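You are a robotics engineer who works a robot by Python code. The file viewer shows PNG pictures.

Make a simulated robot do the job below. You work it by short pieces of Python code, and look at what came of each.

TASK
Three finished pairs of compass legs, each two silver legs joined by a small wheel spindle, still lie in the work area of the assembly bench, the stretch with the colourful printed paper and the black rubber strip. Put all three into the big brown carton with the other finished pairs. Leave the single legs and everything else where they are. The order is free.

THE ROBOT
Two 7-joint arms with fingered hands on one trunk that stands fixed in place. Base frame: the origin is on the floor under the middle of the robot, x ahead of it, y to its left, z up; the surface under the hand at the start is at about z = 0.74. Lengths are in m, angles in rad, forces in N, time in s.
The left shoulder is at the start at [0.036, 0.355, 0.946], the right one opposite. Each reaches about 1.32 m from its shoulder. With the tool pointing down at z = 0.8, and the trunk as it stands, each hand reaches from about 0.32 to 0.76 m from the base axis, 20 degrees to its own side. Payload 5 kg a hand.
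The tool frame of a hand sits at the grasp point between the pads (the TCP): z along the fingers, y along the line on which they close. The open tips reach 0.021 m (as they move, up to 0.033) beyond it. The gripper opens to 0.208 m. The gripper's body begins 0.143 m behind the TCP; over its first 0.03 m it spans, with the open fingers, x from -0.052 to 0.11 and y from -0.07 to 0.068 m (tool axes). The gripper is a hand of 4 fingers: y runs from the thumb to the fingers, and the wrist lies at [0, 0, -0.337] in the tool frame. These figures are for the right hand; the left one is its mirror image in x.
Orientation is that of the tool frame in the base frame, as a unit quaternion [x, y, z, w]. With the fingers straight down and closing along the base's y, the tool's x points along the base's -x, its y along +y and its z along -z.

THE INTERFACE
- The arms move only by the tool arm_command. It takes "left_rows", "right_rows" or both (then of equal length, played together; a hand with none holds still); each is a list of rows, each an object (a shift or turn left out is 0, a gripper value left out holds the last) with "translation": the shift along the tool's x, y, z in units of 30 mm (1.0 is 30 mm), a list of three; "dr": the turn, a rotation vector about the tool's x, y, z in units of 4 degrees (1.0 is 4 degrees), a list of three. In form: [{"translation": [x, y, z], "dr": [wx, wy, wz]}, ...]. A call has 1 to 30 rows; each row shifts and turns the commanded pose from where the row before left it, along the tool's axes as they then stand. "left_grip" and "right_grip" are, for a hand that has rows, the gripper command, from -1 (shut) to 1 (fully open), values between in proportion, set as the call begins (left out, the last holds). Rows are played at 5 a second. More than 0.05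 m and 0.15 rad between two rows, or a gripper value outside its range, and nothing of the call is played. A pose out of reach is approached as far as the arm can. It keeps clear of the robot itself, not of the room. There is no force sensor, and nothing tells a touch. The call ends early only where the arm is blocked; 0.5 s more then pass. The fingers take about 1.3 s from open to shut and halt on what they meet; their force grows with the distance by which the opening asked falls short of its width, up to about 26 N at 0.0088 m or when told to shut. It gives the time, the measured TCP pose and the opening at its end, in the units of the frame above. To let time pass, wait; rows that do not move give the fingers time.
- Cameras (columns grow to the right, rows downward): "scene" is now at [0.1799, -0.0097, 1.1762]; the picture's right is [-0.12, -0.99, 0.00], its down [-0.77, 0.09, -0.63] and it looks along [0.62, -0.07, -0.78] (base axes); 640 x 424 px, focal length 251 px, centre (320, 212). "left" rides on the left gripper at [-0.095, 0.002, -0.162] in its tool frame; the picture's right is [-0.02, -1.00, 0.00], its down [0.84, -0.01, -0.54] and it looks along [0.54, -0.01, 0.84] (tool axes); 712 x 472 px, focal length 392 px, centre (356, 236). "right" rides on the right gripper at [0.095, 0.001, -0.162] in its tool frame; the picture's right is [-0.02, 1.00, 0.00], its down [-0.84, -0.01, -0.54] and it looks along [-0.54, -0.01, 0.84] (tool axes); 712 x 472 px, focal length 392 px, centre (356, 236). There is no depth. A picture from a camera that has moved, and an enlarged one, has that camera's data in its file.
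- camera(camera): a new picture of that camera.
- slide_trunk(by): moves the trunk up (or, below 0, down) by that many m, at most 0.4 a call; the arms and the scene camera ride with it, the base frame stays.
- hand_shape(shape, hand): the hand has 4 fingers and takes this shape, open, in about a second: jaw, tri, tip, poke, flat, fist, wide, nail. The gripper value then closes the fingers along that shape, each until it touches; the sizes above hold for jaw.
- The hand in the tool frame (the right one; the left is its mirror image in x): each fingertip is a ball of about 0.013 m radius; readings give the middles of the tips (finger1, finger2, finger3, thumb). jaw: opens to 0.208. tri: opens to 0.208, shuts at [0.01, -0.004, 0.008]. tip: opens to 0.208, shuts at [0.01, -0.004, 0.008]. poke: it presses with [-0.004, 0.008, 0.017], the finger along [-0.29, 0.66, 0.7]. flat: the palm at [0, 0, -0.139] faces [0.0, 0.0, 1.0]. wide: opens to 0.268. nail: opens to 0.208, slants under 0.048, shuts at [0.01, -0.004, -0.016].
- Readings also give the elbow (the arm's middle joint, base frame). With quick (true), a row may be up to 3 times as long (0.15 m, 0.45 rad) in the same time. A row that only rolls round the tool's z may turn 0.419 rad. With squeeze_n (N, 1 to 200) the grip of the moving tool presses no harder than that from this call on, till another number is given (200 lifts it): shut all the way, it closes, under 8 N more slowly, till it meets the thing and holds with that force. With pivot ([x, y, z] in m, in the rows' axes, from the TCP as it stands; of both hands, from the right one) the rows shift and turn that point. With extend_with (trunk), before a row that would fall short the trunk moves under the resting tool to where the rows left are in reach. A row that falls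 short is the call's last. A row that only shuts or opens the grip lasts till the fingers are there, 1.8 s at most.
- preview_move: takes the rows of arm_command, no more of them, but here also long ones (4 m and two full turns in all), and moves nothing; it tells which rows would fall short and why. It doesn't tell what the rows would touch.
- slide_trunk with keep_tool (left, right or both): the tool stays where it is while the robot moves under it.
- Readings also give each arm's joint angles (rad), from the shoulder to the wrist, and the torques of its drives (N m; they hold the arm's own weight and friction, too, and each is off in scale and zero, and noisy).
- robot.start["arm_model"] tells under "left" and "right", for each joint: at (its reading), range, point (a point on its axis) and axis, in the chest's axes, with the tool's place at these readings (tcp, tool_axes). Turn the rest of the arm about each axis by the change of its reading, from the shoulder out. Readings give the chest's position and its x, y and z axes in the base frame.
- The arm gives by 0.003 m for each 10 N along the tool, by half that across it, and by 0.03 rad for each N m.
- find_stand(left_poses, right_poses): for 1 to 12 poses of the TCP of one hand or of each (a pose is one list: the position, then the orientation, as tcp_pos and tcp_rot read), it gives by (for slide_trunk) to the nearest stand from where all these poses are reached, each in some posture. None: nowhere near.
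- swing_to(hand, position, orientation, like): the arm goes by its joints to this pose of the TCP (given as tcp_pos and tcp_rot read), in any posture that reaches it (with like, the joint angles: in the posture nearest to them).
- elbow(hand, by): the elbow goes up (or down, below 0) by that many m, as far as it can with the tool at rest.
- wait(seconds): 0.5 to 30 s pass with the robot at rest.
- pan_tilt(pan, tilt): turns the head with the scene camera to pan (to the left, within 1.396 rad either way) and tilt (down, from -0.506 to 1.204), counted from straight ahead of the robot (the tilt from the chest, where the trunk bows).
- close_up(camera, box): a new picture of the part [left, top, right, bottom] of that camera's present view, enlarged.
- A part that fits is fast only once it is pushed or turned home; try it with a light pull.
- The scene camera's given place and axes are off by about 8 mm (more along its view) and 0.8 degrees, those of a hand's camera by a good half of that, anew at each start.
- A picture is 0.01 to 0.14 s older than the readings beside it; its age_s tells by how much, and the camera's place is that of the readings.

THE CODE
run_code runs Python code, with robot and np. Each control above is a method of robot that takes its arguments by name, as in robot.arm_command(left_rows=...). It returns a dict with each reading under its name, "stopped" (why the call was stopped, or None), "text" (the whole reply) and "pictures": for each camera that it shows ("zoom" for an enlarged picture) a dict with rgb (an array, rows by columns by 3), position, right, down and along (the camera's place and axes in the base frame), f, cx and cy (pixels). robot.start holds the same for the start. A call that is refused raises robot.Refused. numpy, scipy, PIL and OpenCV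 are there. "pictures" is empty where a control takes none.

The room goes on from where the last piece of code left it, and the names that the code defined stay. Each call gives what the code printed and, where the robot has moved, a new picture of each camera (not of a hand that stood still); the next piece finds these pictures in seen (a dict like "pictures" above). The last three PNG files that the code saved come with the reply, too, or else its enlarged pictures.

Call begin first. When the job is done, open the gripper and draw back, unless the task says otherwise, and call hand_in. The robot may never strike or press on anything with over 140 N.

Request:
begin()

```text
The code runs in /workdir/runs/start0.
time_s: 0.0
left_tcp_pos: [0.7854, 0.1421, 0.9574]
left_tcp_rot: [0.11, 0.994, 0.0, 0.0]
left_opening: 0.2078
left_shape: jaw
left_fingertips: [[-0.0289, 0.1175, 0.0075], [0.0288, 0.1166, 0.0085], [0.0297, -0.1167, 0.0075], [-0.0285, -0.1176, 0.0072]]
left_joint angles: [1.93, 0.304, -1.321, 1.196, -1.415, 1.983, -0.829]
left_joint torques: [67.15, 0.82, 17.11, -4.5, 0.08, 0.12, -0.04]
left_elbow: [0.5094, 0.4747, 1.1011]
right_tcp_pos: [0.7965, -0.488, 0.9476]
right_tcp_rot: [0.109, 0.994, 0.001, 0.0]
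right_opening: 0.2079
right_shape: jaw
right_fingertips: [[0.0286, 0.1158, 0.0097], [-0.0292, 0.1153, 0.0092], [-0.0291, -0.1158, 0.0093], [0.0291, -0.1168, 0.0077]]
right_joint angles: [1.962, 0.742, -1.41, 1.232, -1.457, 2.011, 2.327]
right_joint torques: [58.8, -8.83, 24.18, -6.26, 0.17, -0.14, -0.46]
right_elbow: [0.4138, -0.6737, 1.0836]
trunk travel left (down, up): [-0.325, 0.296]
chest position: [0.0156, 0.0007, 0.948]
chest axes: [[0.998, 0.0, -0.0626], [0.0, 1.0, 0.0], [0.0626, 0.0, 0.998]]
head pan, tilt: [-0.117, 0.892]
at 0 s; pictures: scene, right, left
```

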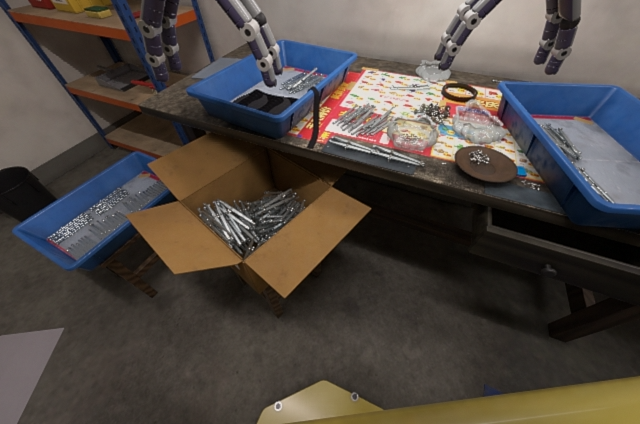

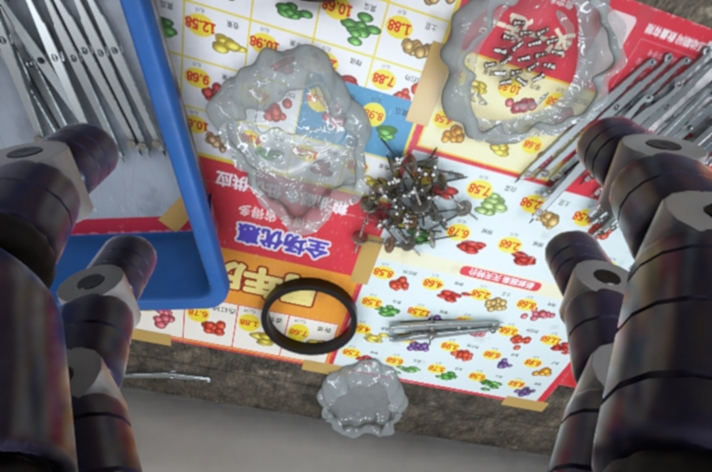

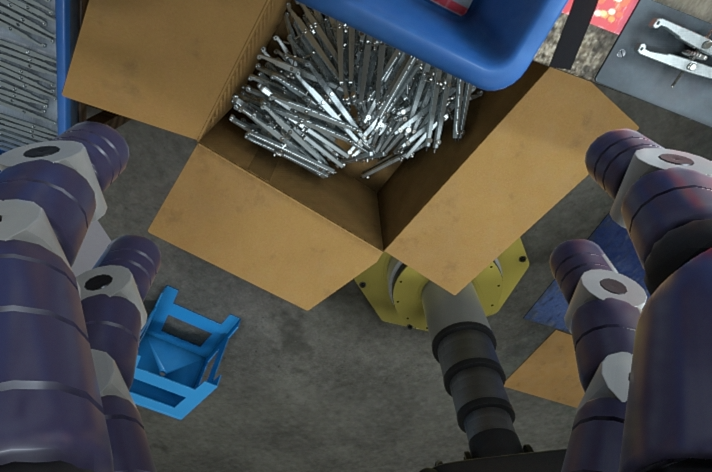

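```python
from PIL import Image
print(robot.start.keys())
for k,p in robot.start['pictures'].items():
    print(k,{a:b for a,b in p.items() if a!='rgb'})
print(robot.start['arm_model'])
a=robot.close_up(camera='scene',box=[300,60,520,200])
b=robot.close_up(camera='scene',box=[310,120,440,190])
c=robot.close_up(camera='right',box=[350,280,530,380])
```

```text
dict_keys(['stopped', 'text', 'time_s', 'left_tcp_pos', 'left_tcp_rot', 'left_opening', 'left_shape', 'left_fingertips', 'left_joint angles', 'left_joint torques', 'left_elbow', 'right_tcp_pos', 'right_tcp_rot', 'right_opening', 'right_shape', 'right_fingertips', 'right_joint angles', 'right_joint torques', 'right_elbow', 'trunk travel left (down, up)', 'chest position', 'chest axes', 'head pan, tilt', 'pictures', 'arm_model'])
scene {'position': array([ 0.1799, -0.0097,  1.1762]), 'right': array([-0.1171, -0.9931,  0.    ]), 'down': array([-0.7732,  0.0911, -0.6276]), 'along': array([ 0.6232, -0.0735, -0.7786]), 'f': 251.3, 'cx': 320.0, 'cy': 212.0, 'age_s': 0.038}
right {'position': array([ 0.7041, -0.4667,  1.1094]), 'right': array([ 0.2328,  0.9725, -0.001 ]), 'down': array([ 0.8188, -0.1955,  0.5398]), 'along': array([ 0.5248, -0.1264, -0.8418]), 'f': 392.0, 'cx': 356.0, 'cy': 236.0, 'age_s': 0.028}
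left {'position': array([0.8771, 0.1235, 1.1183]), 'right': array([-2.034e-01, -9.791e-01,  6.000e-04]), 'down': array([-0.8249,  0.1717,  0.5386]), 'along': array([-0.5274,  0.1091, -0.8426]), 'f': 392.0, 'cx': 356.0, 'cy': 236.0, 'age_s': 0.045}
{'left': {'at': [1.92999, 0.30334, -1.32034, 1.19555, -1.41564, 1.98357, -0.82921], 'range': [[-1.15192, 2.96706], [-0.40143, 2.56563], [-2.56563, 2.56563], [0.03491, 2.51327], [-2.86234, 2.86234], [-2.00713, 2.00713], [-3.00197, 3.00197]], 'point': [[0.02, 0.2686, 0.0], [0.02, 0.3553, 0.0], [0.1566, 0.401, 0.0513], [0.4822, 0.4732, 0.1833], [0.5856, 0.3831, 0.2556], [0.7451, 0.1429, 0.3943], [0.7485, 0.1429, 0.3394]], 'axis': [[0.0, -1.0, 0.0], [-0.3514, 0.0, 0.9362], [-0.8935, -0.2987, -0.3354], [0.4098, -0.2365, -0.881], [-0.4985, 0.7508, -0.4334], [0.8181, 0.5728, 0.0513], [-0.0627, 0.0002, 0.998]], 'slides': [False, False, False, False, False, False, False], 'tcp': [0.7662, 0.1429, 0.0578], 'tool_axes': [[-0.9741, 0.2176, -0.0613], [0.2171, 0.976, 0.0134], [0.0627, -0.0002, -0.998]]}, 'right': {'at': [1.96158, 0.74246, -1.40953, 1.23168, -1.45787, 2.00992, 2.32565], 'range': [[-1.15192, 2.96706], [-0.40143, 2.56563], [-2.56563, 2.56563], [0.03491, 2.51327], [-2.86234, 2.86234], [-2.00713, 2.00713], [-3.00197, 3.00197]], 'point': [[0.02, -0.2686, 0.0], [0.02, -0.3553, 0.0], [0.1242, -0.4587, 0.0429], [0.3879, -0.6728, 0.158], [0.5179, -0.6361, 0.234], [0.7581, -0.4887, 0.3854], [0.7615, -0.4887, 0.3305]], 'axis': [[0.0, -1.0, 0.0], [0.3809, 0.0, -0.9246], [0.6813, -0.6761, 0.2807], [-0.4763, -0.1183, 0.8713], [0.7508, 0.461, 0.473], [-0.5084, 0.8605, -0.0317], [0.0624, 0.0001, -0.998]], 'slides': [False, False, False, False, False, False, False], 'tcp': [0.7791, -0.4886, 0.0489], 'tool_axes': [[-0.9739, 0.2186, -0.0609], [0.2182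, 0.9758, 0.0138], [0.0624, 0.0001, -0.998]]}}
at 0 s; pictures: 002_zoom.png, 003_zoom.png, 004_zoom.png
```

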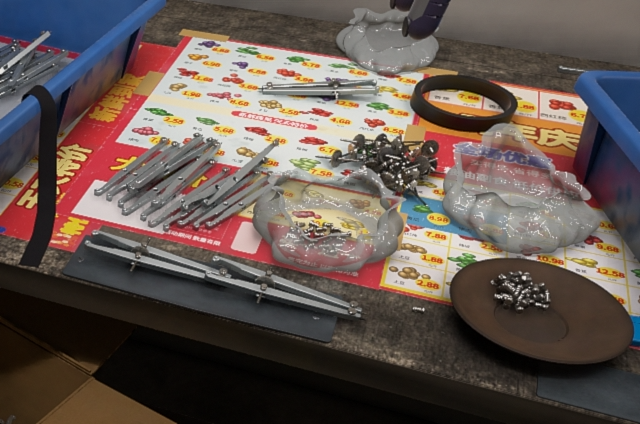

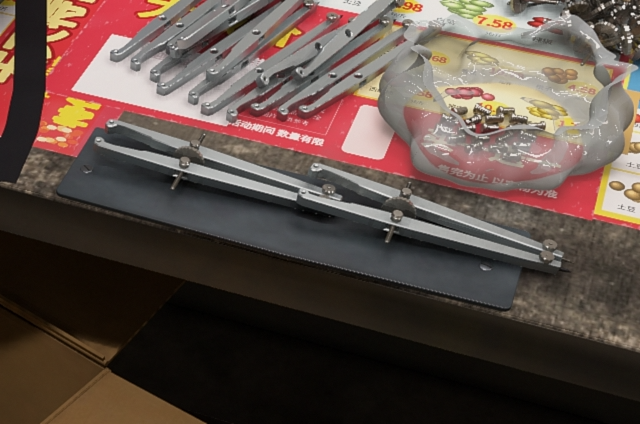

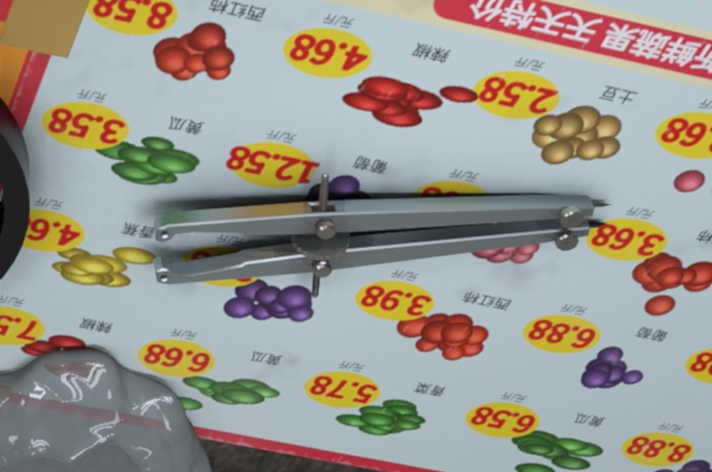

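```python
from scipy.spatial.transform import Rotation as R
import cv2
def ray(p,u,v):
    d=p['along']+p['right']*(u-p['cx'])/p['f']+p['down']*(v-p['cy'])/p['f']
    return np.array(p['position']),d/np.linalg.norm(d)
def onz(p,u,v,z):
    o,d=ray(p,u,v); return o+d*(z-o[2])/d[2]
def proj(p,X):
    d=np.array(X)-p['position']; z=d@p['along']
    return np.array([p['cx']+p['f']*(d@p['right'])/z,p['cy']+p['f']*(d@p['down'])/z])
def tri(obs):
    A=np.zeros((3,3));b=np.zeros(3)
    for p,u,v in obs:
        o,d=ray(p,u,v);M=np.eye(3)-np.outer(d,d);A+=M;b+=M@o
    X=np.linalg.solve(A,b)
    return X,[np.round(proj(p,X)-[u,v],1) for p,u,v in obs]
np.set_printoptions(precision=4,suppress=True)
S0=robot.start['pictures']
za=a['pictures']['zoom'];zb=b['pictures']['zoom'];zc=c['pictures']['zoom']
print({k:v for k,v in zb.items() if k!='rgb'})
print('far pair',onz(zc,160,245,.745),onz(zc,590,222,.745),onz(zc,322,247,.745))
print('far pair scene',onz(za,260,89,.745),onz(za,378,87,.745))
print(tri([(zc,160,245),(za,378,87)]),tri([(zc,590,222),(za,263,89)]))
print('A',onz(zb,105,133,.748),onz(zb,335,197,.748),onz(zb,190,153,.748))
print('B',onz(zb,310,180,.748),onz(zb,562,258,.748),onz(zb,400,205,.748))
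# carton corners
for n,s,l in [('near corner',(243,263),(384,250)),('left corner',(180,201),(198,141)),('flap near l',(174,274),(307,310)),('flap near r',(285,298),(456,294)),('flap l',(127,216),(149,232)),('flap r far',(371,208),(639,127))]:
    print(n,tri([(S0['scene'],*s),(S0['left'],*l)]))
d=robot.close_up(camera='scene',box=[110,110,390,320])
e=robot.close_up(camera='left',box=[540,0,712,130])
```

```text
{'position': array([ 0.1799, -0.0097,  1.1762]), 'right': array([-0.1171, -0.9931,  0.    ]), 'down': array([-0.7732,  0.0911, -0.6276]), 'along': array([ 0.6232, -0.0735, -0.7786]), 'f': 1237.0, 'cx': 49.2, 'cy': 492.6, 'age_s': 0.038}
far pair [ 1.0875 -0.5124  0.745 ] [ 1.1097 -0.3734  0.745 ] [ 1.1009 -0.4603  0.745 ]
far pair scene [ 1.0762 -0.3713  0.745 ] [ 1.0639 -0.5211  0.745 ]
(array([ 1.0712, -0.5165,  0.7496]), [array([-20.9, -21.9]), array([-4.5, -6.1])]) (array([ 1.1004, -0.3788,  0.7422]), [array([-20.5, -23.5]), array([-3.3, -6.8])])
A [ 0.7852 -0.1137  0.748 ] [ 0.7118 -0.2309  0.748 ] [ 0.7605 -0.1591  0.748 ]
B [ 0.7282 -0.221   0.748 ] [ 0.6482 -0.3359  0.748 ] [ 0.7009 -0.2644  0.748 ]
near corner (array([0.5073, 0.1528, 0.5855]), [array([0., 0.]), array([-0., -0.])])
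left corner (array([0.7452, 0.3681, 0.5902]), [array([-2. , -0.2]), array([ 3.8, -1.8])])
flap near l (array([0.4622, 0.2886, 0.6499]), [array([-0.8,  0. ]), array([ 0.8, -0.5])])
flap near r (array([0.3983, 0.0455, 0.5978]), [array([ 0.3, -0.1]), array([-0.4,  0.1])])
flap l (array([0.6518, 0.461 , 0.6487]), [array([-3. , -0.6]), array([ 4.5, -2.5])])
flap r far (array([ 0.6423, -0.2181,  0.5947]), [array([-0.2,  0.2]), array([ 0.7, -0.1])])
at 0 s; pictures: 005_zoom.png, 006_zoom.png
```

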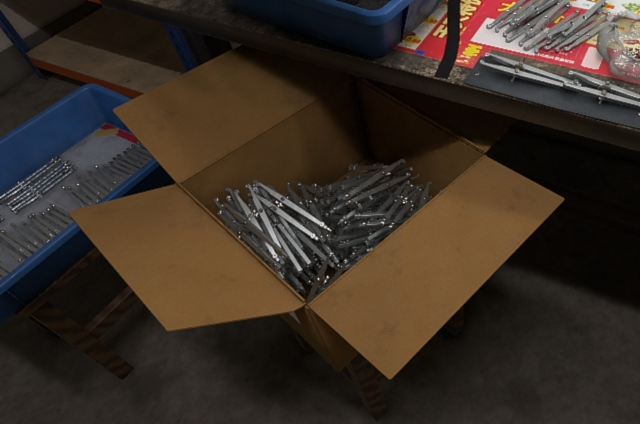

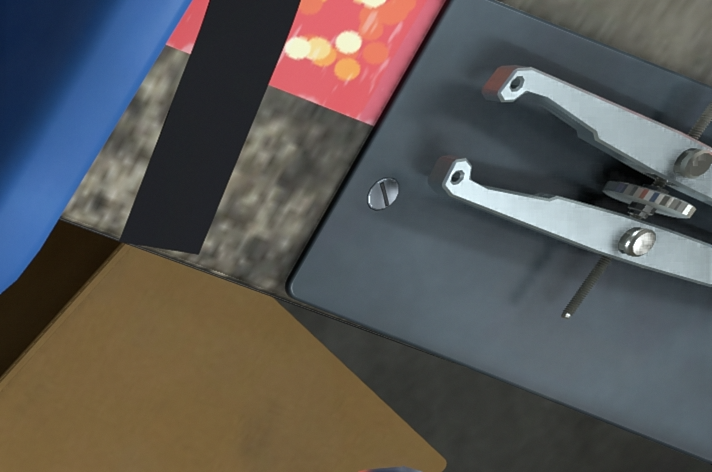

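```python
zd=d['pictures']['zoom']
for n,uv in [('near',(307,302)),('left',(178,182)),('far',(355,76)),('right',(487,153))]:
    print(n,onz(zd,*uv,0.587))
for uv in [(150,112),(215,134),(300,158),(330,167),(420,190),(560,225)]:
    print('edge',onz(S0['scene'],*uv,.74))
def ori(yaw,tilt=0,tdir=0):
    # yaw: heading (deg) of tool y in base; tilt(deg): fingers lean toward heading tdir
    y=np.array([np.cos(np.radians(yaw)),np.sin(np.radians(yaw)),0]);z=np.array([0,0,-1.]);x=np.cross(y,z)
    M=R.from_matrix(np.c_[x,y,z])
    t=np.array([np.cos(np.radians(tdir)),np.sin(np.radians(tdir)),0])
    ax=np.cross(z,t)
    return R.from_rotvec(ax*np.radians(tilt))*M
def pose(p,r): return [float(v) for v in p]+[float(v) for v in r.as_quat()]
for tilt in [0,5,10,15,20,25,30]:
    for yaw in [-9,171]:
        r=robot.find_stand(right_poses=[pose([1.095,-.45,.755],ori(yaw,tilt,-9))])
        print(tilt,yaw,r['text'])
for yaw in [-32,148]:
    for P in [[.75,-.17,.755],[.69,-.28,.755],[.68,.12,.6]]:
        print(yaw,P,robot.find_stand(right_poses=[pose(P,ori(yaw))])['text'])
```

```text
near [0.5163 0.1517 0.587 ]
left [0.7502 0.3654 0.587 ]
far [0.9863 0.0964 0.587 ]
right [ 0.7565 -0.1198  0.587 ]
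edge [1.013  0.4539 0.74  ]
edge [0.8614 0.2243 0.74  ]
edge [ 0.7211 -0.0192  0.74  ]
edge [ 0.6755 -0.0944  0.74  ]
edge [ 0.5683 -0.297   0.74  ]
edge [ 0.4334 -0.5568  0.74  ]
0 -9 by: None
0 171 by: None
5 -9 by: None
5 171 by: None
10 -9 by: None
10 171 by: None
15 -9 by: None
15 171 by: None
20 -9 by: None
20 171 by: None
25 -9 by: 0.0
25 171 by: 0.0
30 -9 by: 0.0
30 171 by: 0.0
-32 [0.75, -0.17, 0.755] by: 0.0
-32 [0.69, -0.28, 0.755] by: 0.0
-32 [0.68, 0.12, 0.6] by: -0.1
148 [0.75, -0.17, 0.755] by: 0.0
148 [0.69, -0.28, 0.755] by: 0.0
148 [0.68, 0.12, 0.6] by: -0.1
at 0 s; pictures: scene
```

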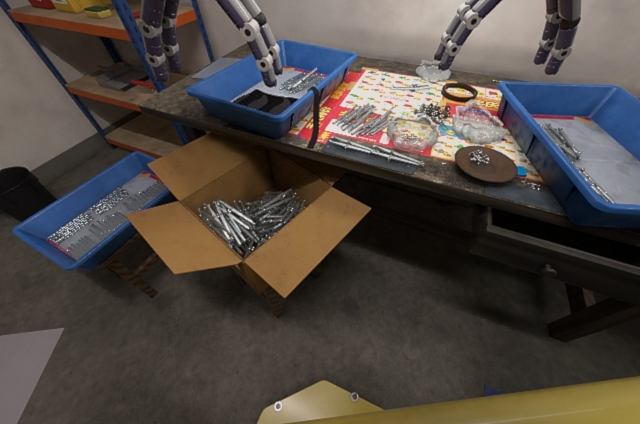

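```python
def show(r,h='right'):
    print('t',r['time_s'],'stopped',r['stopped'],'pos',r[h+'_tcp_pos'],'rot',r[h+'_tcp_rot'],'open',r[h+'_opening'])
    print(' tips',r[h+'_fingertips'],'\n q',r[h+'_joint angles'],'elbow',r[h+'_elbow'])
r=robot.hand_shape(shape='nail',hand='right');show(r)
Z={'translation':[0,0,0],'dr':[0,0,0]}
for g in [0,-0.4,-0.55,-0.65,-0.75,-0.85,-1,-0.6]:
    r=robot.arm_command(right_rows=[Z],right_grip=g);print(g,r['right_opening'],r['right_fingertips'])
print(r['text'])
```

```text
t 0.9 stopped None pos [0.7966, -0.488, 0.9475] rot [0.109, 0.994, 0.001, 0.0] open 0.2079
 tips [[0.0286, 0.1158, 0.0097], [-0.0292, 0.1153, 0.0092], [-0.0291, -0.1158, 0.0093], [0.0291, -0.1168, 0.0077]] 
 q [1.962, 0.742, -1.41, 1.232, -1.457, 2.011, 2.327] elbow [0.4138, -0.6737, 1.0836]
0 0.1027 [[0.0289, 0.0643, 0.0072], [-0.028, 0.0637, 0.0078], [-0.0293, -0.064, 0.0078], [0.0283, -0.0645, 0.0092]]
-0.4 0.0645 [[0.0294, 0.0314, -0.0016], [-0.0286, 0.0309, -0.0021], [-0.0287, -0.0312, -0.0019], [0.029, -0.035, -0.0012]]
-0.55 0.0475 [[0.0289, 0.0351, -0.0156], [-0.0286, 0.0339, -0.016], [-0.0285, -0.0367, -0.0163], [0.0293, -0.0352, -0.015]]
-0.65 0.0348 [[0.0291, 0.03, -0.0153], [-0.0292, 0.0299, -0.0152], [-0.0289, -0.0295, -0.0161], [0.0293, -0.0305, -0.015]]
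-0.75 0.0222 [[0.0284, 0.0239, -0.0156], [-0.0286, 0.0241, -0.0167], [-0.0293, -0.0246, -0.0166], [0.0295, -0.0246, -0.0158]]
-0.85 0.0123 [[0.0289, 0.0191, -0.0165], [-0.0283, 0.0189, -0.0162], [-0.0292, -0.0189, -0.0162], [0.029, -0.0198, -0.0157]]
-1 0.0 [[0.0289, 0.0099, -0.0171], [-0.029, 0.0097, -0.0172], [-0.0293, -0.0095, -0.0168], [0.0287, -0.0095, -0.0167]]
-0.6 0.0452 [[0.0291, 0.0334, -0.0146], [-0.0287, 0.0326, -0.0155], [-0.0289, -0.0329, -0.0153], [0.0293, -0.0331, -0.0161]]
time_s: 11.9
left_tcp_pos: [0.7855, 0.1421, 0.9574]
left_tcp_rot: [0.11, 0.994, 0.0, 0.0]
left_opening: 0.2078
left_shape: jaw
left_fingertips: [[-0.0289, 0.1175, 0.0075], [0.0288, 0.1166, 0.0085], [0.0297, -0.1167, 0.0075], [-0.0285, -0.1176, 0.0072]]
left_joint angles: [1.93, 0.304, -1.321, 1.196, -1.415, 1.983, -0.829]
left_joint torques: [67.08, 2.26, 16.61, -5.02, 0.07, 0.04, 0.14]
left_elbow: [0.5094, 0.4747, 1.1011]
right_tcp_pos: [0.7966, -0.488, 0.9475]
right_tcp_rot: [0.109, 0.994, 0.001, 0.0]
right_opening: 0.0452
right_shape: nail
right_fingertips: [[0.0291, 0.0334, -0.0146], [-0.0287, 0.0326, -0.0155], [-0.0289, -0.0329, -0.0153], [0.0293, -0.0331, -0.0161]]
right_joint angles: [1.962, 0.742, -1.41, 1.232, -1.457, 2.011, 2.325]
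right_joint torques: [58.73, -8.21, 25.96, -6.03, 0.03, -0.2, -0.23]
right_elbow: [0.4138, -0.6737, 1.0836]
right joints allow a turn about the tool's z of: [0.698, -5.236]
trunk travel left (down, up): [-0.325, 0.296]
chest position: [0.0157, 0.0007, 0.948]
chest axes: [[0.998, 0.0, -0.0627], [0.0, 1.0, 0.0], [0.0627, 0.0, 0.998]]
head pan, tilt: [-0.117, 0.892]
at 12 s; pictures: scene, right
```

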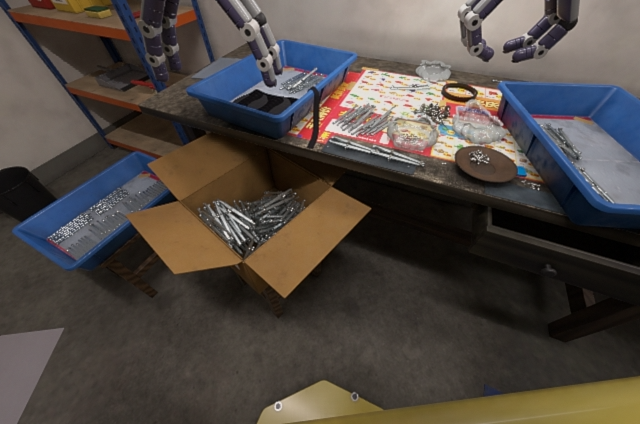

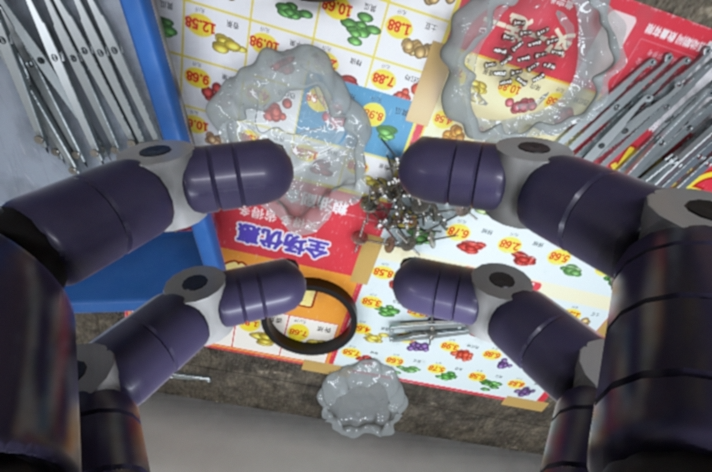

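```python
a=robot.close_up(camera='scene',box=[450,0,590,90])
b=robot.close_up(camera='right',box=[220,110,480,330])
```

```text
at 12 s; pictures: 038_zoom.png, 039_zoom.png
```

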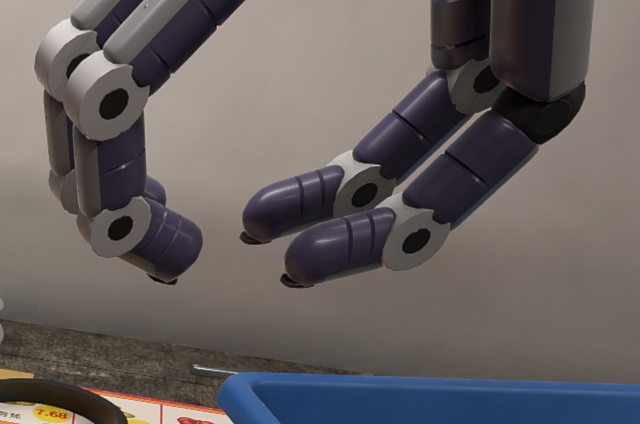

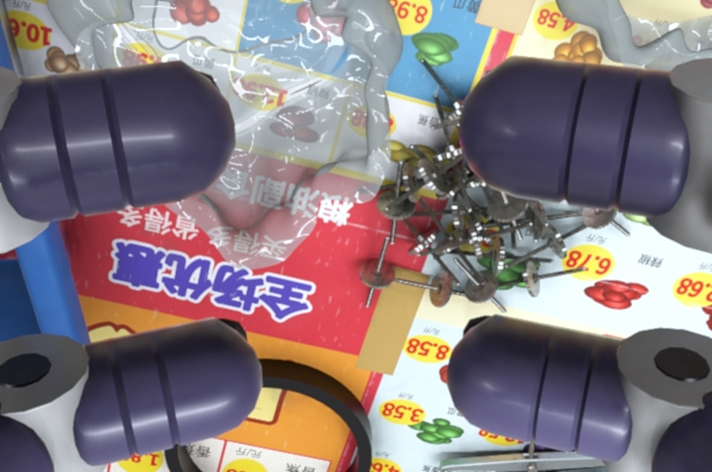

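```python
from scipy.spatial.transform import Slerp
state={'last':r}
def cur(h='right'):
    r=state['last'];return np.array(r[h+'_tcp_pos']),R.from_quat(r[h+'_tcp_rot'])
def mkrows(p0,R0,p1,R1,step=0.03,astep=0.12):
    p0=np.array(p0,float);p1=np.array(p1,float)
    rv=(R0.inv()*R1).as_rotvec()
    n=max(1,int(np.ceil(np.linalg.norm(p1-p0)/step-1e-6)),int(np.ceil(np.linalg.norm(rv)/astep)))
    rows=[]
    for i in range(n):
        Ri=R0*R.from_rotvec(rv*i/n)
        rows.append({'translation':[float(v) for v in Ri.inv().apply((p1-p0)/n)/0.03],'dr':[float(v) for v in rv/n/np.radians(4)]})
    return rows
def play(rows,h='right',**kw):
    for i in range(0,len(rows),30):
        r=robot.arm_command(**{h+'_rows':rows[i:i+30]},**kw);state['last']=r
        if r['stopped']: print('STOPPED',r['stopped']);break
    return r
def move(p,rot=None,h='right',step=0.03,astep=0.12,**kw):
    p0,R0=cur(h)
    return play(mkrows(p0,R0,p,rot if rot is not None else R0,step,astep),h,**kw)
def prev(wps,h='right'):
    p0,R0=cur(h);rows=[]
    for p,rot in wps:
        rows+=mkrows(p0,R0,p,rot,step=0.06,astep=0.3);p0,R0=np.array(p),rot
    print(len(rows),robot.preview_move(**{h+'_rows':rows})['text'])
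def totool(p,h='right'):
    P,Rr=cur(h);q=dict(p);q['position']=Rr.inv().apply(p['position']-P)
    for k in ['right','down','along']:q[k]=Rr.inv().apply(p[k])
    return q
def onplane(p,u,v,ax,val):
    o,d=ray(p,u,v);return o+d*(val-o[ax])/d[ax]
ct=totool(seen['right'])
print({k:v for k,v in ct.items() if k!='rgb'})
for t in r['right_fingertips']: print(t,proj(ct,t))
print('joints',onplane(ct,155,151,0,.042),onplane(ct,536,147,0,.042),onplane(ct,195,282,0,-.016),onplane(ct,502,279,0,-.016),onplane(ct,700,207,0,.042))
prev([([.72,-.24,.88],ori(148))])
```

```text
{'position': array([ 0.095 ,  0.0011, -0.1619]), 'right': array([-0.0164,  0.9998,  0.0029]), 'down': array([-0.8416, -0.0122, -0.5399]), 'along': array([-0.5399, -0.0112,  0.8418]), 'f': 392.0, 'cx': 356.0, 'cy': 236.0, 'age_s': 0.05}
[0.0291, 0.0334, -0.0146] [439.3201 175.678 ]
[-0.0287, 0.0326, -0.0155] [426.2403 286.9512]
[-0.0289, -0.0329, -0.0153] [291.2108 288.4533]
[0.0293, -0.0331, -0.0161] [275.2328 179.04  ]
joints [ 0.042  -0.078  -0.0166] [ 0.042   0.068  -0.0184] [-0.016  -0.0733 -0.0254] [-0.016   0.0636 -0.0257] [ 0.042   0.0944 -0.0667]
5 every row is in reach
right fingertips at the last pose, as now bent (base frame): [[0.677, -0.248, 0.894], [0.708, -0.198, 0.895], [0.764, -0.234, 0.895], [0.734, -0.283, 0.895]]
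at 12 s; pictures: scene
```

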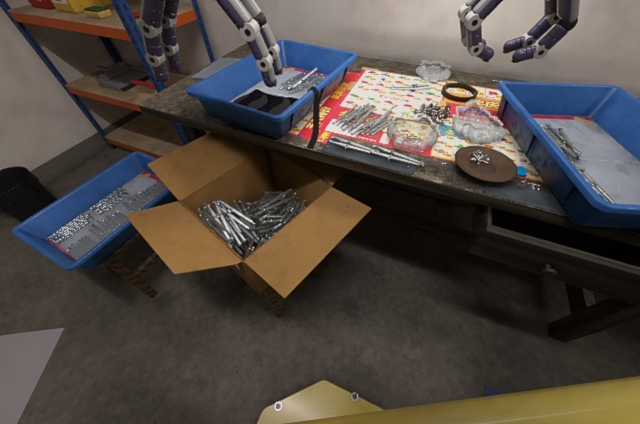

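```python
views=[]
def snap(h='right'):
    p=robot.camera(camera=h)['pictures'][h]
    P,Rr=cur(h);views.append(dict(p=p,P=P,R=Rr));return p
snap()
r=move([.76,-.36,.93],ori(112));snap()
r=move([.72,-.24,.88],ori(148));show(r);snap()
```

```text
t 15.4 stopped None pos [0.7201, -0.237, 0.8801] rot [-0.487, 0.874, -0.003, -0.001] open 0.0452
 tips [[0.029, 0.0335, -0.0151], [-0.029, 0.0333, -0.0153], [-0.0289, -0.0329, -0.0153], [0.0293, -0.0343, -0.0167]] 
 q [2.019, 0.588, -1.58, 1.573, -1.25, 1.775, 1.571] elbow [0.4454, -0.6078, 1.1098]
at 15 s; pictures: scene, right
```

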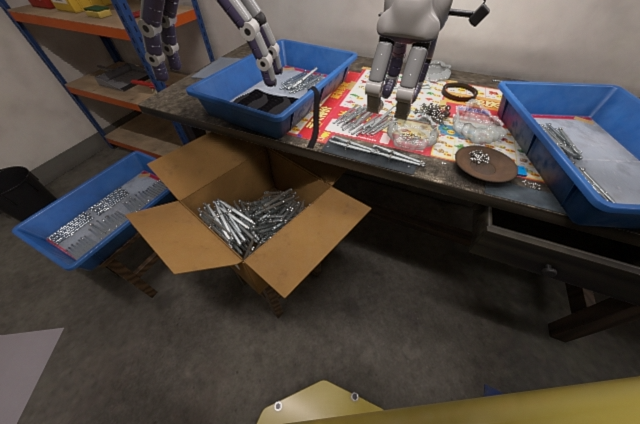

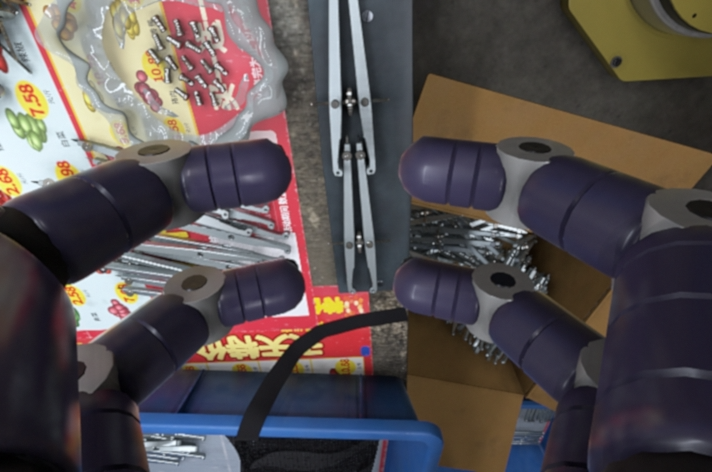

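```python
a=robot.close_up(camera='right',box=[260,90,440,210])
b=robot.close_up(camera='right',box=[240,140,480,300])
c=robot.close_up(camera='right',box=[230,0,470,160])
```

```text
at 15 s; pictures: 048_zoom.png, 049_zoom.png, 050_zoom.png
```

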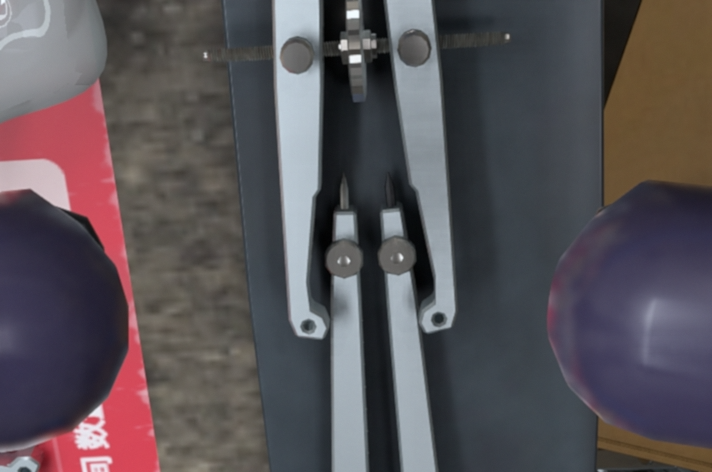

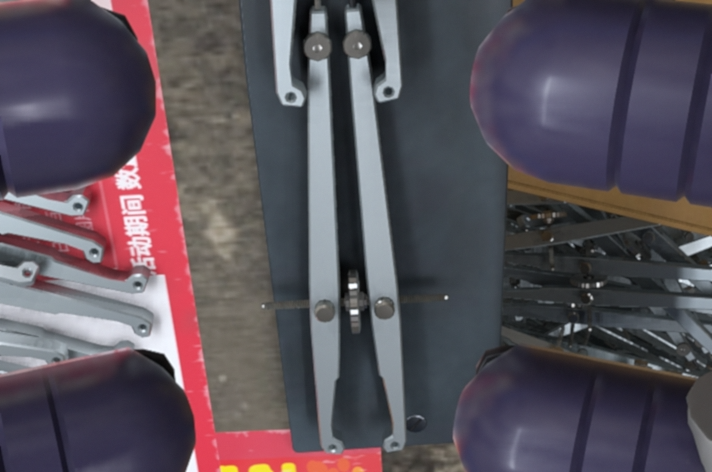

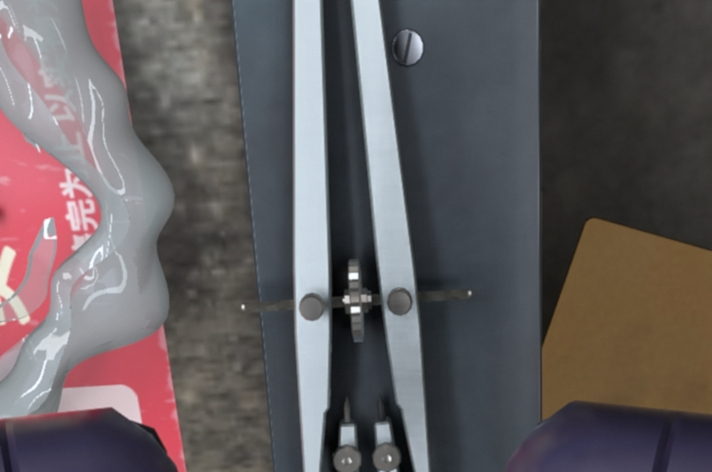

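```python
zA1=a['pictures']['zoom'];zA2=b['pictures']['zoom'];zA3=c['pictures']['zoom'];poseA=cur()
views=[dict(p=S0['right'],P=np.array(robot.start['right_tcp_pos']),R=R.from_quat(robot.start['right_tcp_rot']))]
r=move([.74,-.33,.89],ori(148),right_grip=0.9);play([Z]*3);snap()
for P,o in [([.80,-.36,.89],ori(165,10,-10)),([.84,-.36,.90],ori(130,15,-10)),([.76,-.30,.90],ori(105)),([.70,-.30,.90],ori(80)),([.76,-.32,.86],ori(80,8,0)),([.68,-.33,.87],ori(125))]:
    r=move(P,o);play([Z]*2);snap();print(cur()[0],r['stopped'])
W=np.vstack([np.hstack([views[i+4*j]['p']['rgb'] for i in range(4)]) for j in range(2)])
Image.fromarray(W).resize((1780,590)).save('m.png')
```

```text
[ 0.801  -0.3613  0.8909] None
[ 0.8391 -0.3602  0.9003] None
[ 0.7589 -0.3001  0.902 ] None
[ 0.7007 -0.2994  0.8991] None
[ 0.7588 -0.3193  0.8578] None
[ 0.6812 -0.3304  0.8708] None
at 29 s; pictures: scene, right, m.png
```

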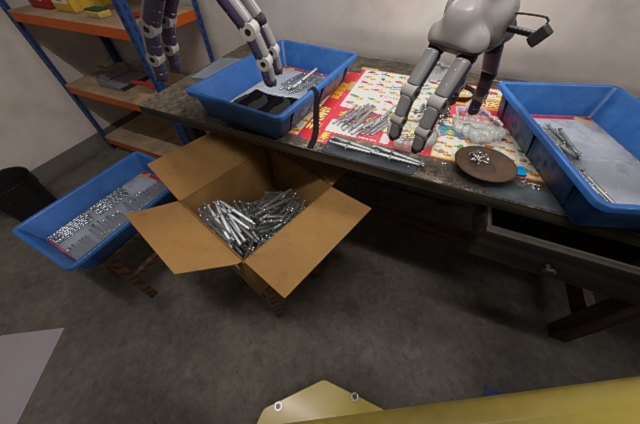

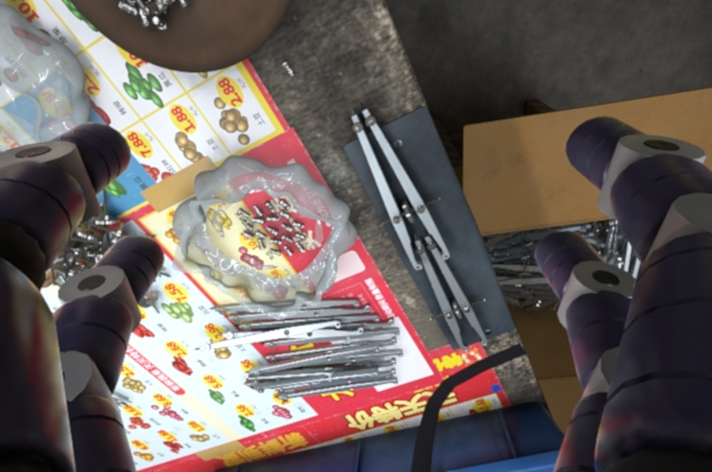

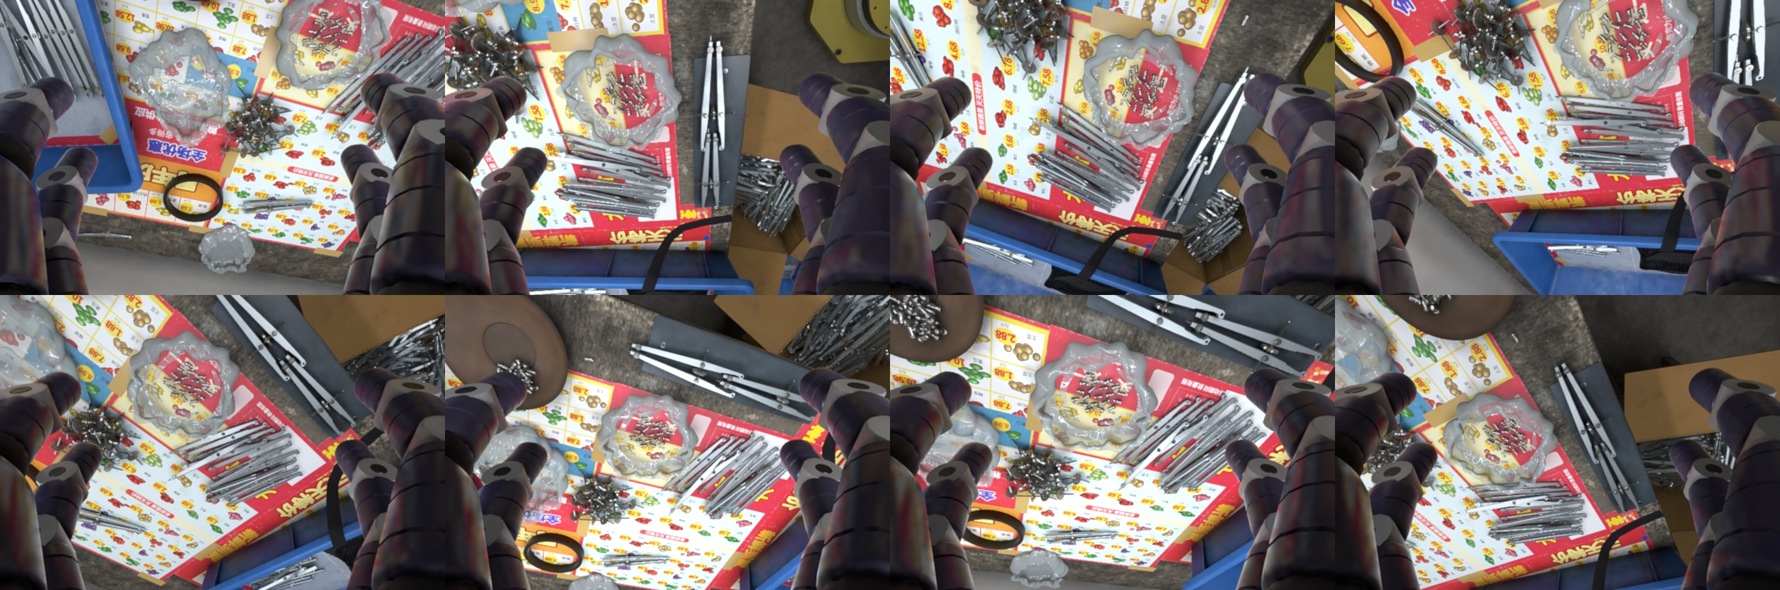

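```python
from scipy.optimize import least_squares
def ortho(p,z,x0=.55,x1=1.25,y0=-.7,y1=0.05,res=0.001):
    xs=np.arange(x1,x0,-res);ys=np.arange(y1,y0,-res)
    X,Y=np.meshgrid(xs,ys,indexing='ij');D=np.stack([X,Y,np.full_like(X,z)],-1)-p['position']
    zz=D@p['along'];u=p['cx']+p['f']*(D@p['right'])/zz;v=p['cy']+p['f']*(D@p['down'])/zz
    u[zz<0]=-10
    return cv2.remap(np.ascontiguousarray(p['rgb']),(u-.5).astype('f4'),(v-.5).astype('f4'),cv2.INTER_LINEAR),u,v
sift=cv2.SIFT_create()
def feats(vw):
    im,u,v=ortho(vw['p'],.74)
    m=((u>5)&(u<707)&(v>5)&(v<467)&~(((u<170)|(u>530))&(v>110))).astype('u1')*255
    k,dsc=sift.detectAndCompute(cv2.cvtColor(im,cv2.COLOR_RGB2GRAY),m)
    xy=np.array([q.pt for q in k])
    uv=np.c_[cv2.remap(u.astype('f4'),xy[:,:1].astype('f4'),xy[:,1:].astype('f4'),cv2.INTER_LINEAR),cv2.remap(v.astype('f4'),xy[:,:1].astype('f4'),xy[:,1:].astype('f4'),cv2.INTER_LINEAR)]
    return xy,uv,dsc
F=[feats(v) for v in views]
M=[]
bf=cv2.BFMatcher()
for i in range(len(views)):
    for j in range(i+1,len(views)):
        ms=[m for m,n in bf.knnMatch(F[i][2],F[j][2],k=2) if m.distance<.75*n.distance and np.linalg.norm(F[i][0][m.queryIdx]-F[j][0][m.trainIdx])<25]
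        if len(ms)<12: continue
        ii=[m.queryIdx for m in ms];jj=[m.trainIdx for m in ms]
        H,inl=cv2.findHomography(F[i][0][ii],F[j][0][jj],cv2.RANSAC,0.8);inl=inl.ravel()>0
        M.append((i,j,F[i][1][ii][inl],F[j][1][jj][inl]))
print([(i,j,len(a)) for i,j,a,b in M])
def corr(p,x):
    # x: position offset and rotation in camera axes
    C=np.c_[p['right'],p['down'],p['along']];q=dict(p)
    q['position']=p['position']+C@x[:3];C2=C@R.from_rotvec(x[3:6]).as_matrix()
    q['right'],q['down'],q['along']=C2.T;return q
def onzs(p,uv,z):
    d=p['along']+np.outer((uv[:,0]-p['cx'])/p['f'],p['right'])+np.outer((uv[:,1]-p['cy'])/p['f'],p['down'])
    return p['position']+d*((z-p['position'][2])/d[:,2])[:,None]
def res(x):
    nv=len(views);ps=[corr(corr(v['p'],x),x[7+6*i:13+6*i]) for i,v in enumerate(views)];o=[]
    for i,j,a,b in M:o.append(((onzs(ps[i],a,x[6])-onzs(ps[j],b,x[6]))[:,:2]).ravel()/0.001)
    o.append(x[:3]/.005);o.append(x[3:6]/.01)
    o.append((x[7:].reshape(-1,6)/[.0004,.0004,.0004,.0015,.0015,.0015]).ravel())
    return np.concatenate(o)
x0=np.zeros(7+6*len(views));x0[6]=.74
s=least_squares(res,x0,x_scale=0.001)
print(s.x[:7],np.sqrt(np.mean(res(x0)**2)),np.sqrt(np.mean(s.fun**2)));print(s.x[7:].reshape(-1,6))
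print('sd',np.sqrt(np.diag(np.linalg.inv(s.jac.T@s.jac)))[:7])
XC=s.x[:6]
cc=corr(ct,XC)
for t in [[0.0291, 0.0334, -0.0146], [-0.0287, 0.0326, -0.0155], [-0.0289, -0.0329, -0.0153], [0.0293, -0.0331, -0.0161]]: print(proj(cc,t))
print('seen',[(220+u*260/712,110+v*260/712+ (220-472*260/712)/2) for u,v in [(535,132),(510,378),(200,381),(160,137)]])
```

```text
[(0, 1, 94), (0, 2, 211), (0, 3, 294), (0, 4, 274), (0, 5, 214), (0, 6, 243), (0, 7, 130), (1, 2, 292), (1, 3, 187), (1, 4, 205), (1, 5, 122), (1, 6, 124), (1, 7, 243), (2, 3, 339), (2, 4, 255), (2, 5, 157), (2, 6, 167), (2, 7, 260), (3, 4, 375), (3, 5, 217), (3, 6, 265), (3, 7, 183), (4, 5, 401), (4, 6, 429), (4, 7, 329), (5, 6, 587), (5, 7, 255), (6, 7, 237)]
[ 0.0033  0.0013  0.0059 -0.0011  0.0046 -0.0061  0.7409] 2.860708104392696 0.25453700945596214
[[ 0.0006 -0.0004  0.      0.0016  0.0001 -0.0002]
 [ 0.0003 -0.0002  0.     -0.0015 -0.0003  0.0003]
 [-0.0001  0.      0.0001 -0.0005  0.0014  0.0008]
 [-0.0004 -0.0002 -0.0003 -0.0003  0.0005  0.0001]
 [ 0.0001  0.     -0.0003  0.0001 -0.0016 -0.    ]
 [-0.0005  0.0006  0.      0.0001 -0.0011 -0.0019]
 [-0.0003 -0.0002  0.0002  0.0009  0.0005 -0.0005]
 [ 0.0003  0.0005  0.0002 -0.0004  0.0005  0.0013]]
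sd [0.0003 0.0009 0.0014 0.0007 0.0012 0.0017 0.0019]
[432.6453 170.1014]
[419.3038 285.7307]
[279.9655 286.5209]
[262.0879 172.4058]
seen [(415.36516853932585, 182.02247191011236), (406.23595505617976, 271.85393258426967), (293.03370786516854, 272.94943820224717), (278.4269662921348, 183.84831460674155)]
at 29 s; pictures: none, as the robot has not moved
```

```python
def zoom(box,cam='right'):
    p=robot.close_up(camera=cam,box=box)['pictures']['zoom']
    return corr(p,XC) if cam=='right' else p
zB1=zoom([320,95,500,215]);zB2=zoom([360,225,540,355]);zB3=zoom([340,175,500,281])
zA1c,zA2c,zA3c=[corr(z,XC) for z in (zA1,zA2,zA3)]
```

```text
at 29 s; pictures: 073_zoom.png, 074_zoom.png, 075_zoom.png
```

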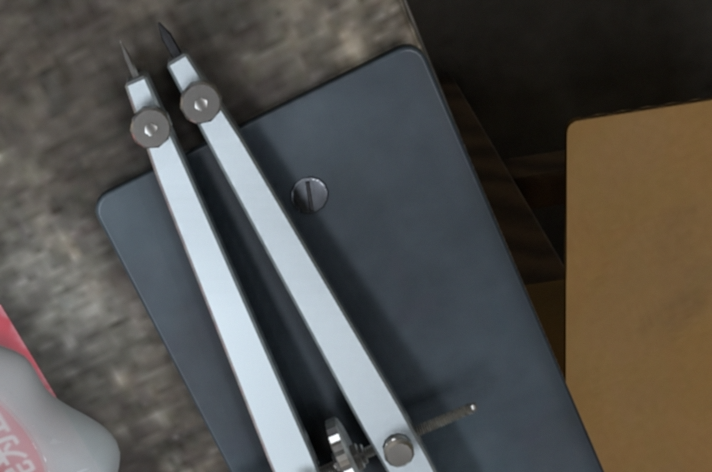

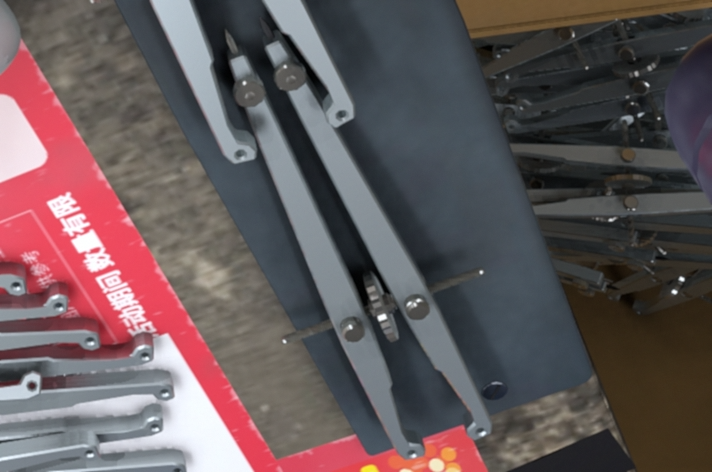

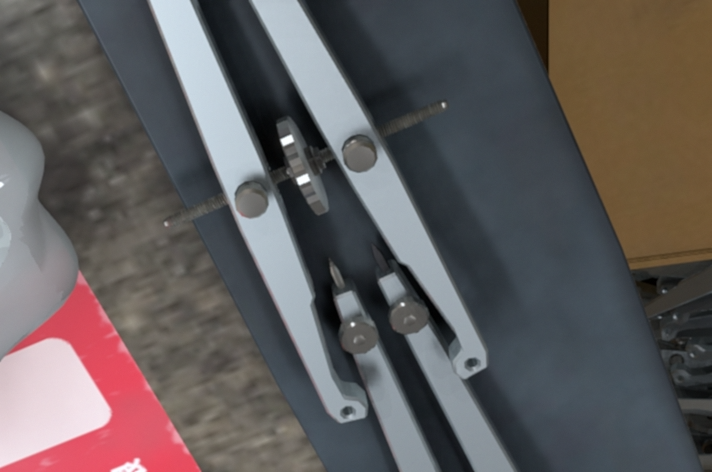

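```python
pts={
'A knobL':[(zA1c,344,260),(zB3,359,338)],'A knobR':[(zA1c,397,256),(zB3,409,316)],
'A pinL':[(zA2c,323,312),(zB2,352,329)],'A pinR':[(zA2c,384,309),(zB2,417,308)],
'A spL':[(zA2c,264,306),(zB2,284,341)],'A spR':[(zA2c,447,298),(zB2,481,272)],
'A headL':[(zA2c,333,447),(zB2,413,453)],'A headR':[(zA2c,394,445),(zB2,480,432)],
'B headL':[(zA1c,308,326),(zB3,347,413)],'B headR':[(zA1c,438,318),(zB3,472,362)],
'B pinL':[(zA1c,297,55),(zB3,251,200)],'B pinR':[(zA1c,414,48),(zB3,359,153)],
'B spL':[(zA1c,205,55),(zB3,166,223)],'B spR':[(zA1c,509,37),(zB3,445,105)],
'screw1':[(zA3c,407,47),(zB1,309,195)],'screw2':[(zA2c,416,423),(zB2,494,390)]}
P3={}
for k,o in pts.items():
    X,e=tri(o);P3[k]=X;print(k,X,e)
for n,uv in [('B knobL',(151,129)),('B knobR',(200,103))]:
    P3[n]=onz(zB1,*uv,P3['A knobL'][2]);print(n,P3[n])
```

```text
A knobL [ 0.7348 -0.2214  0.7468] [array([-2.6, -0.6]), array([ 2.9, -0.4])]
A knobR [ 0.7256 -0.2163  0.746 ] [array([-2.5, -0.6]), array([ 2.8, -0.4])]
A pinL [ 0.7777 -0.1512  0.7496] [array([-1. , -0.3]), array([ 1.3, -0.1])]
A pinR [ 0.7611 -0.1436  0.7515] [array([-1.4, -0.4]), array([ 1.8, -0.1])]
A spL [ 0.7927 -0.1614  0.7474] [array([-2. , -0.5]), array([ 2.4, -0.3])]
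A spR [ 0.7446 -0.1345  0.7468] [array([-2. , -0.6]), array([ 2.7, -0.1])]
A headL [ 0.8015 -0.1081  0.7538] [array([-1.1, -0.4]), array([ 1.4, -0.1])]
A headR [ 0.7845 -0.0986  0.7538] [array([-1.2, -0.4]), array([ 1.7, -0.1])]
B headL [ 0.7466 -0.216   0.7544] [array([-2.9, -0.6]), array([ 3.1, -0.5])]
B headR [ 0.7241 -0.2032  0.753 ] [array([-1.9, -0.5]), array([ 2.3, -0.2])]
B pinL [ 0.7199 -0.2601  0.7513] [array([-3.1, -0.6]), array([ 3.3, -0.5])]
B pinR [ 0.7013 -0.2497  0.7506] [array([-2.9, -0.6]), array([ 3.1, -0.4])]
B spL [ 0.7352 -0.2681  0.7463] [array([-2.6, -0.5]), array([ 2.7, -0.5])]
B spR [ 0.6861 -0.2415  0.7471] [array([-3.4, -0.7]), array([ 3.8, -0.5])]
screw1 [ 0.6721 -0.2939  0.7367] [array([-2.1, -0.4]), array([ 2.7, -0.4])]
screw2 [ 0.7803 -0.0907  0.7373] [array([-1.6, -0.6]), array([ 2.2, -0.1])]
B knobL [ 0.6766 -0.329   0.7468]
B knobR [ 0.6676 -0.3243  0.7468]
at 29 s; pictures: none, as the robot has not moved
```

```python
r=robot.hand_shape(shape='jaw',hand='right');state['last']=r
r=move([.72,-.33,.90],ori(90),right_grip=-0.55);r=play([Z]*3);show(r)
a=robot.close_up(camera='scene',box=[370,10,530,130])
```

```text
t 32.6 stopped None pos [0.7196, -0.3305, 0.899] rot [0.0, 1.0, 0.0, -0.001] open 0.048
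 tips [[0.0285, 0.0333, 0.0078], [-0.0284, 0.0329, 0.0067], [-0.0283, -0.033, 0.0068], [0.0292, -0.0379, 0.0082]] 
 q [2.121, 0.712, -1.696, 1.574, -1.199, 1.763, 2.445] elbow [0.4003, -0.6599, 1.1317]
at 33 s; pictures: scene, right, 079_zoom.png
```

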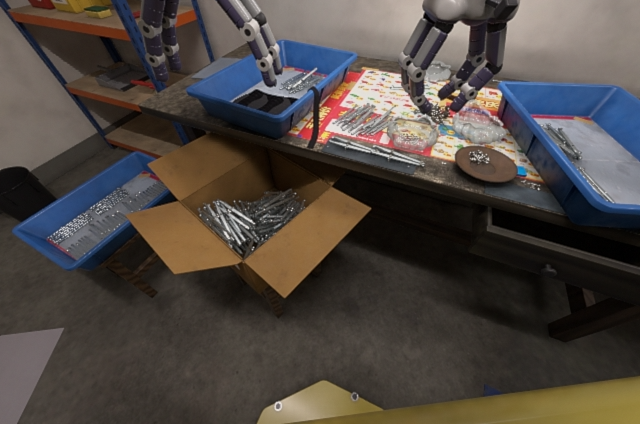

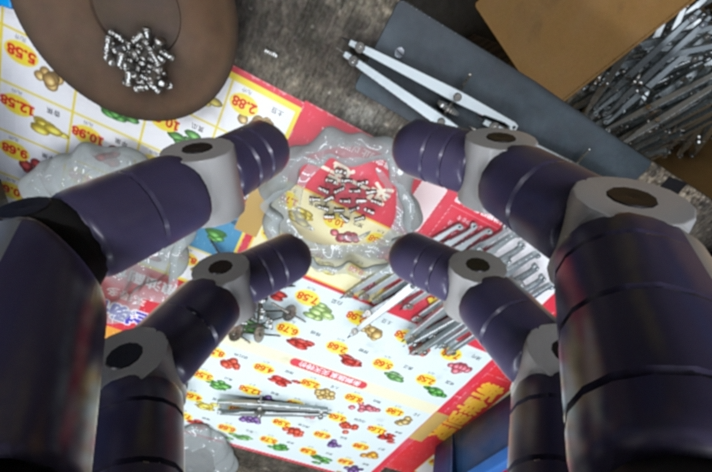

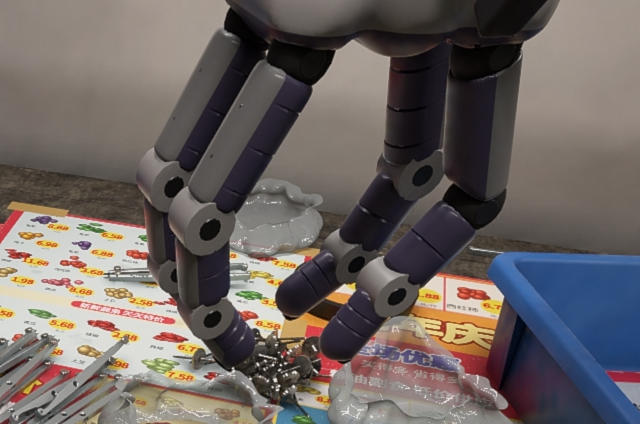

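```python
for xx in [.042,.045]:
    print('jaw',[onplane(cc,u,v,0,xx) for u,v in [(197,148),(502,138),(631,197)]],[onplane(cc,u,v,0,xx-.058) for u,v in [(220,266),(477,265),(123,354)]])
    print('nail',[onplane(cc,u,v,0,xx) for u,v in [(155,151),(536,147),(700,207)]],[onplane(cc,u,v,0,xx-.058) for u,v in [(195,282),(502,279)]])
PV=[corr(corr(v['p'],s.x),s.x[7+6*i:13+6*i]) for i,v in enumerate(views)]
# plane sweep: photo consistency over height for small windows
def sweep(x,y,ids,w=.006,zs=np.arange(.73,.79,.001)):
    out=[]
    for z in zs:
        ims=[]
        for i in ids:
            im=ortho(PV[i],z,x-w,x+w,y-w,y+w,.0005)[0].astype(float).mean(2);im-=im.mean();im/=np.linalg.norm(im)+1e-9;ims.append(im.ravel())
        ims=np.array(ims);C=ims@ims.T;n=len(ids);out.append((C.sum()-n)/(n*n-n))
    k=np.argmax(out);return round(zs[k],4),round(out[k],2)
print('screw1',sweep(.6721,-.2939,[5,6,7,1]))
print('B pins',sweep(.7199,-.2601,[1,2,4,5,7]),sweep(.7013,-.2497,[1,2,4,5,7]))
print('A pins',sweep(.7777,-.1512,[1,2,4,7]),sweep(.7611,-.1436,[1,2,4,7]))
print('B knobs',sweep(.672,-.327,[1,5,6,7]))
print('wood',sweep(.665,-.36,[1,2,5,6,7],w=.012),sweep(.765,-.22,[1,2,4,5,6,7],w=.008))
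tiles=[ortho(PV[i],.745,.6,.92,-.42,-.05,.0006)[0] for i in [1,2,5,7]]
Image.fromarray(np.vstack([np.hstack(tiles[:2]),np.hstack(tiles[2:])])).save('o.png')
```

```text
jaw [array([ 0.042 , -0.053 , -0.0235]), array([ 0.042 ,  0.0578, -0.0153]), array([ 0.042 ,  0.0772, -0.0635])] [array([-0.016 , -0.0584, -0.0161]), array([-0.016 ,  0.0573, -0.0165]), array([-0.016 , -0.0772, -0.0661])]
nail [array([ 0.042 , -0.0668, -0.0261]), array([ 0.042 ,  0.0666, -0.0251]), array([ 0.042 ,  0.0914, -0.0693])] [array([-0.016 , -0.0658, -0.0274]), array([-0.016 ,  0.0654, -0.0265])]
jaw [array([ 0.045 , -0.0495, -0.0317]), array([ 0.045 ,  0.0545, -0.0241]), array([ 0.045 ,  0.0727, -0.0693])] [array([-0.013 , -0.0566, -0.0201]), array([-0.013 ,  0.0559, -0.0204]), array([-0.013 , -0.0749, -0.0687])]
nail [array([ 0.045 , -0.0625, -0.0343]), array([ 0.045 ,  0.0628, -0.0332]), array([ 0.045 ,  0.086 , -0.0748])] [array([-0.013 , -0.0638, -0.031 ]), array([-0.013 ,  0.0637, -0.0302])]
screw1 (np.float64(0.751), np.float64(0.32))
B pins (np.float64(0.756), np.float64(0.9)) (np.float64(0.756), np.float64(0.92))
A pins (np.float64(0.757), np.float64(0.94)) (np.float64(0.759), np.float64(0.69))
B knobs (np.float64(0.75), np.float64(0.35))
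wood (np.float64(0.741), np.float64(0.54)) (np.float64(0.741), np.float64(0.96))
at 33 s; pictures: o.png
```

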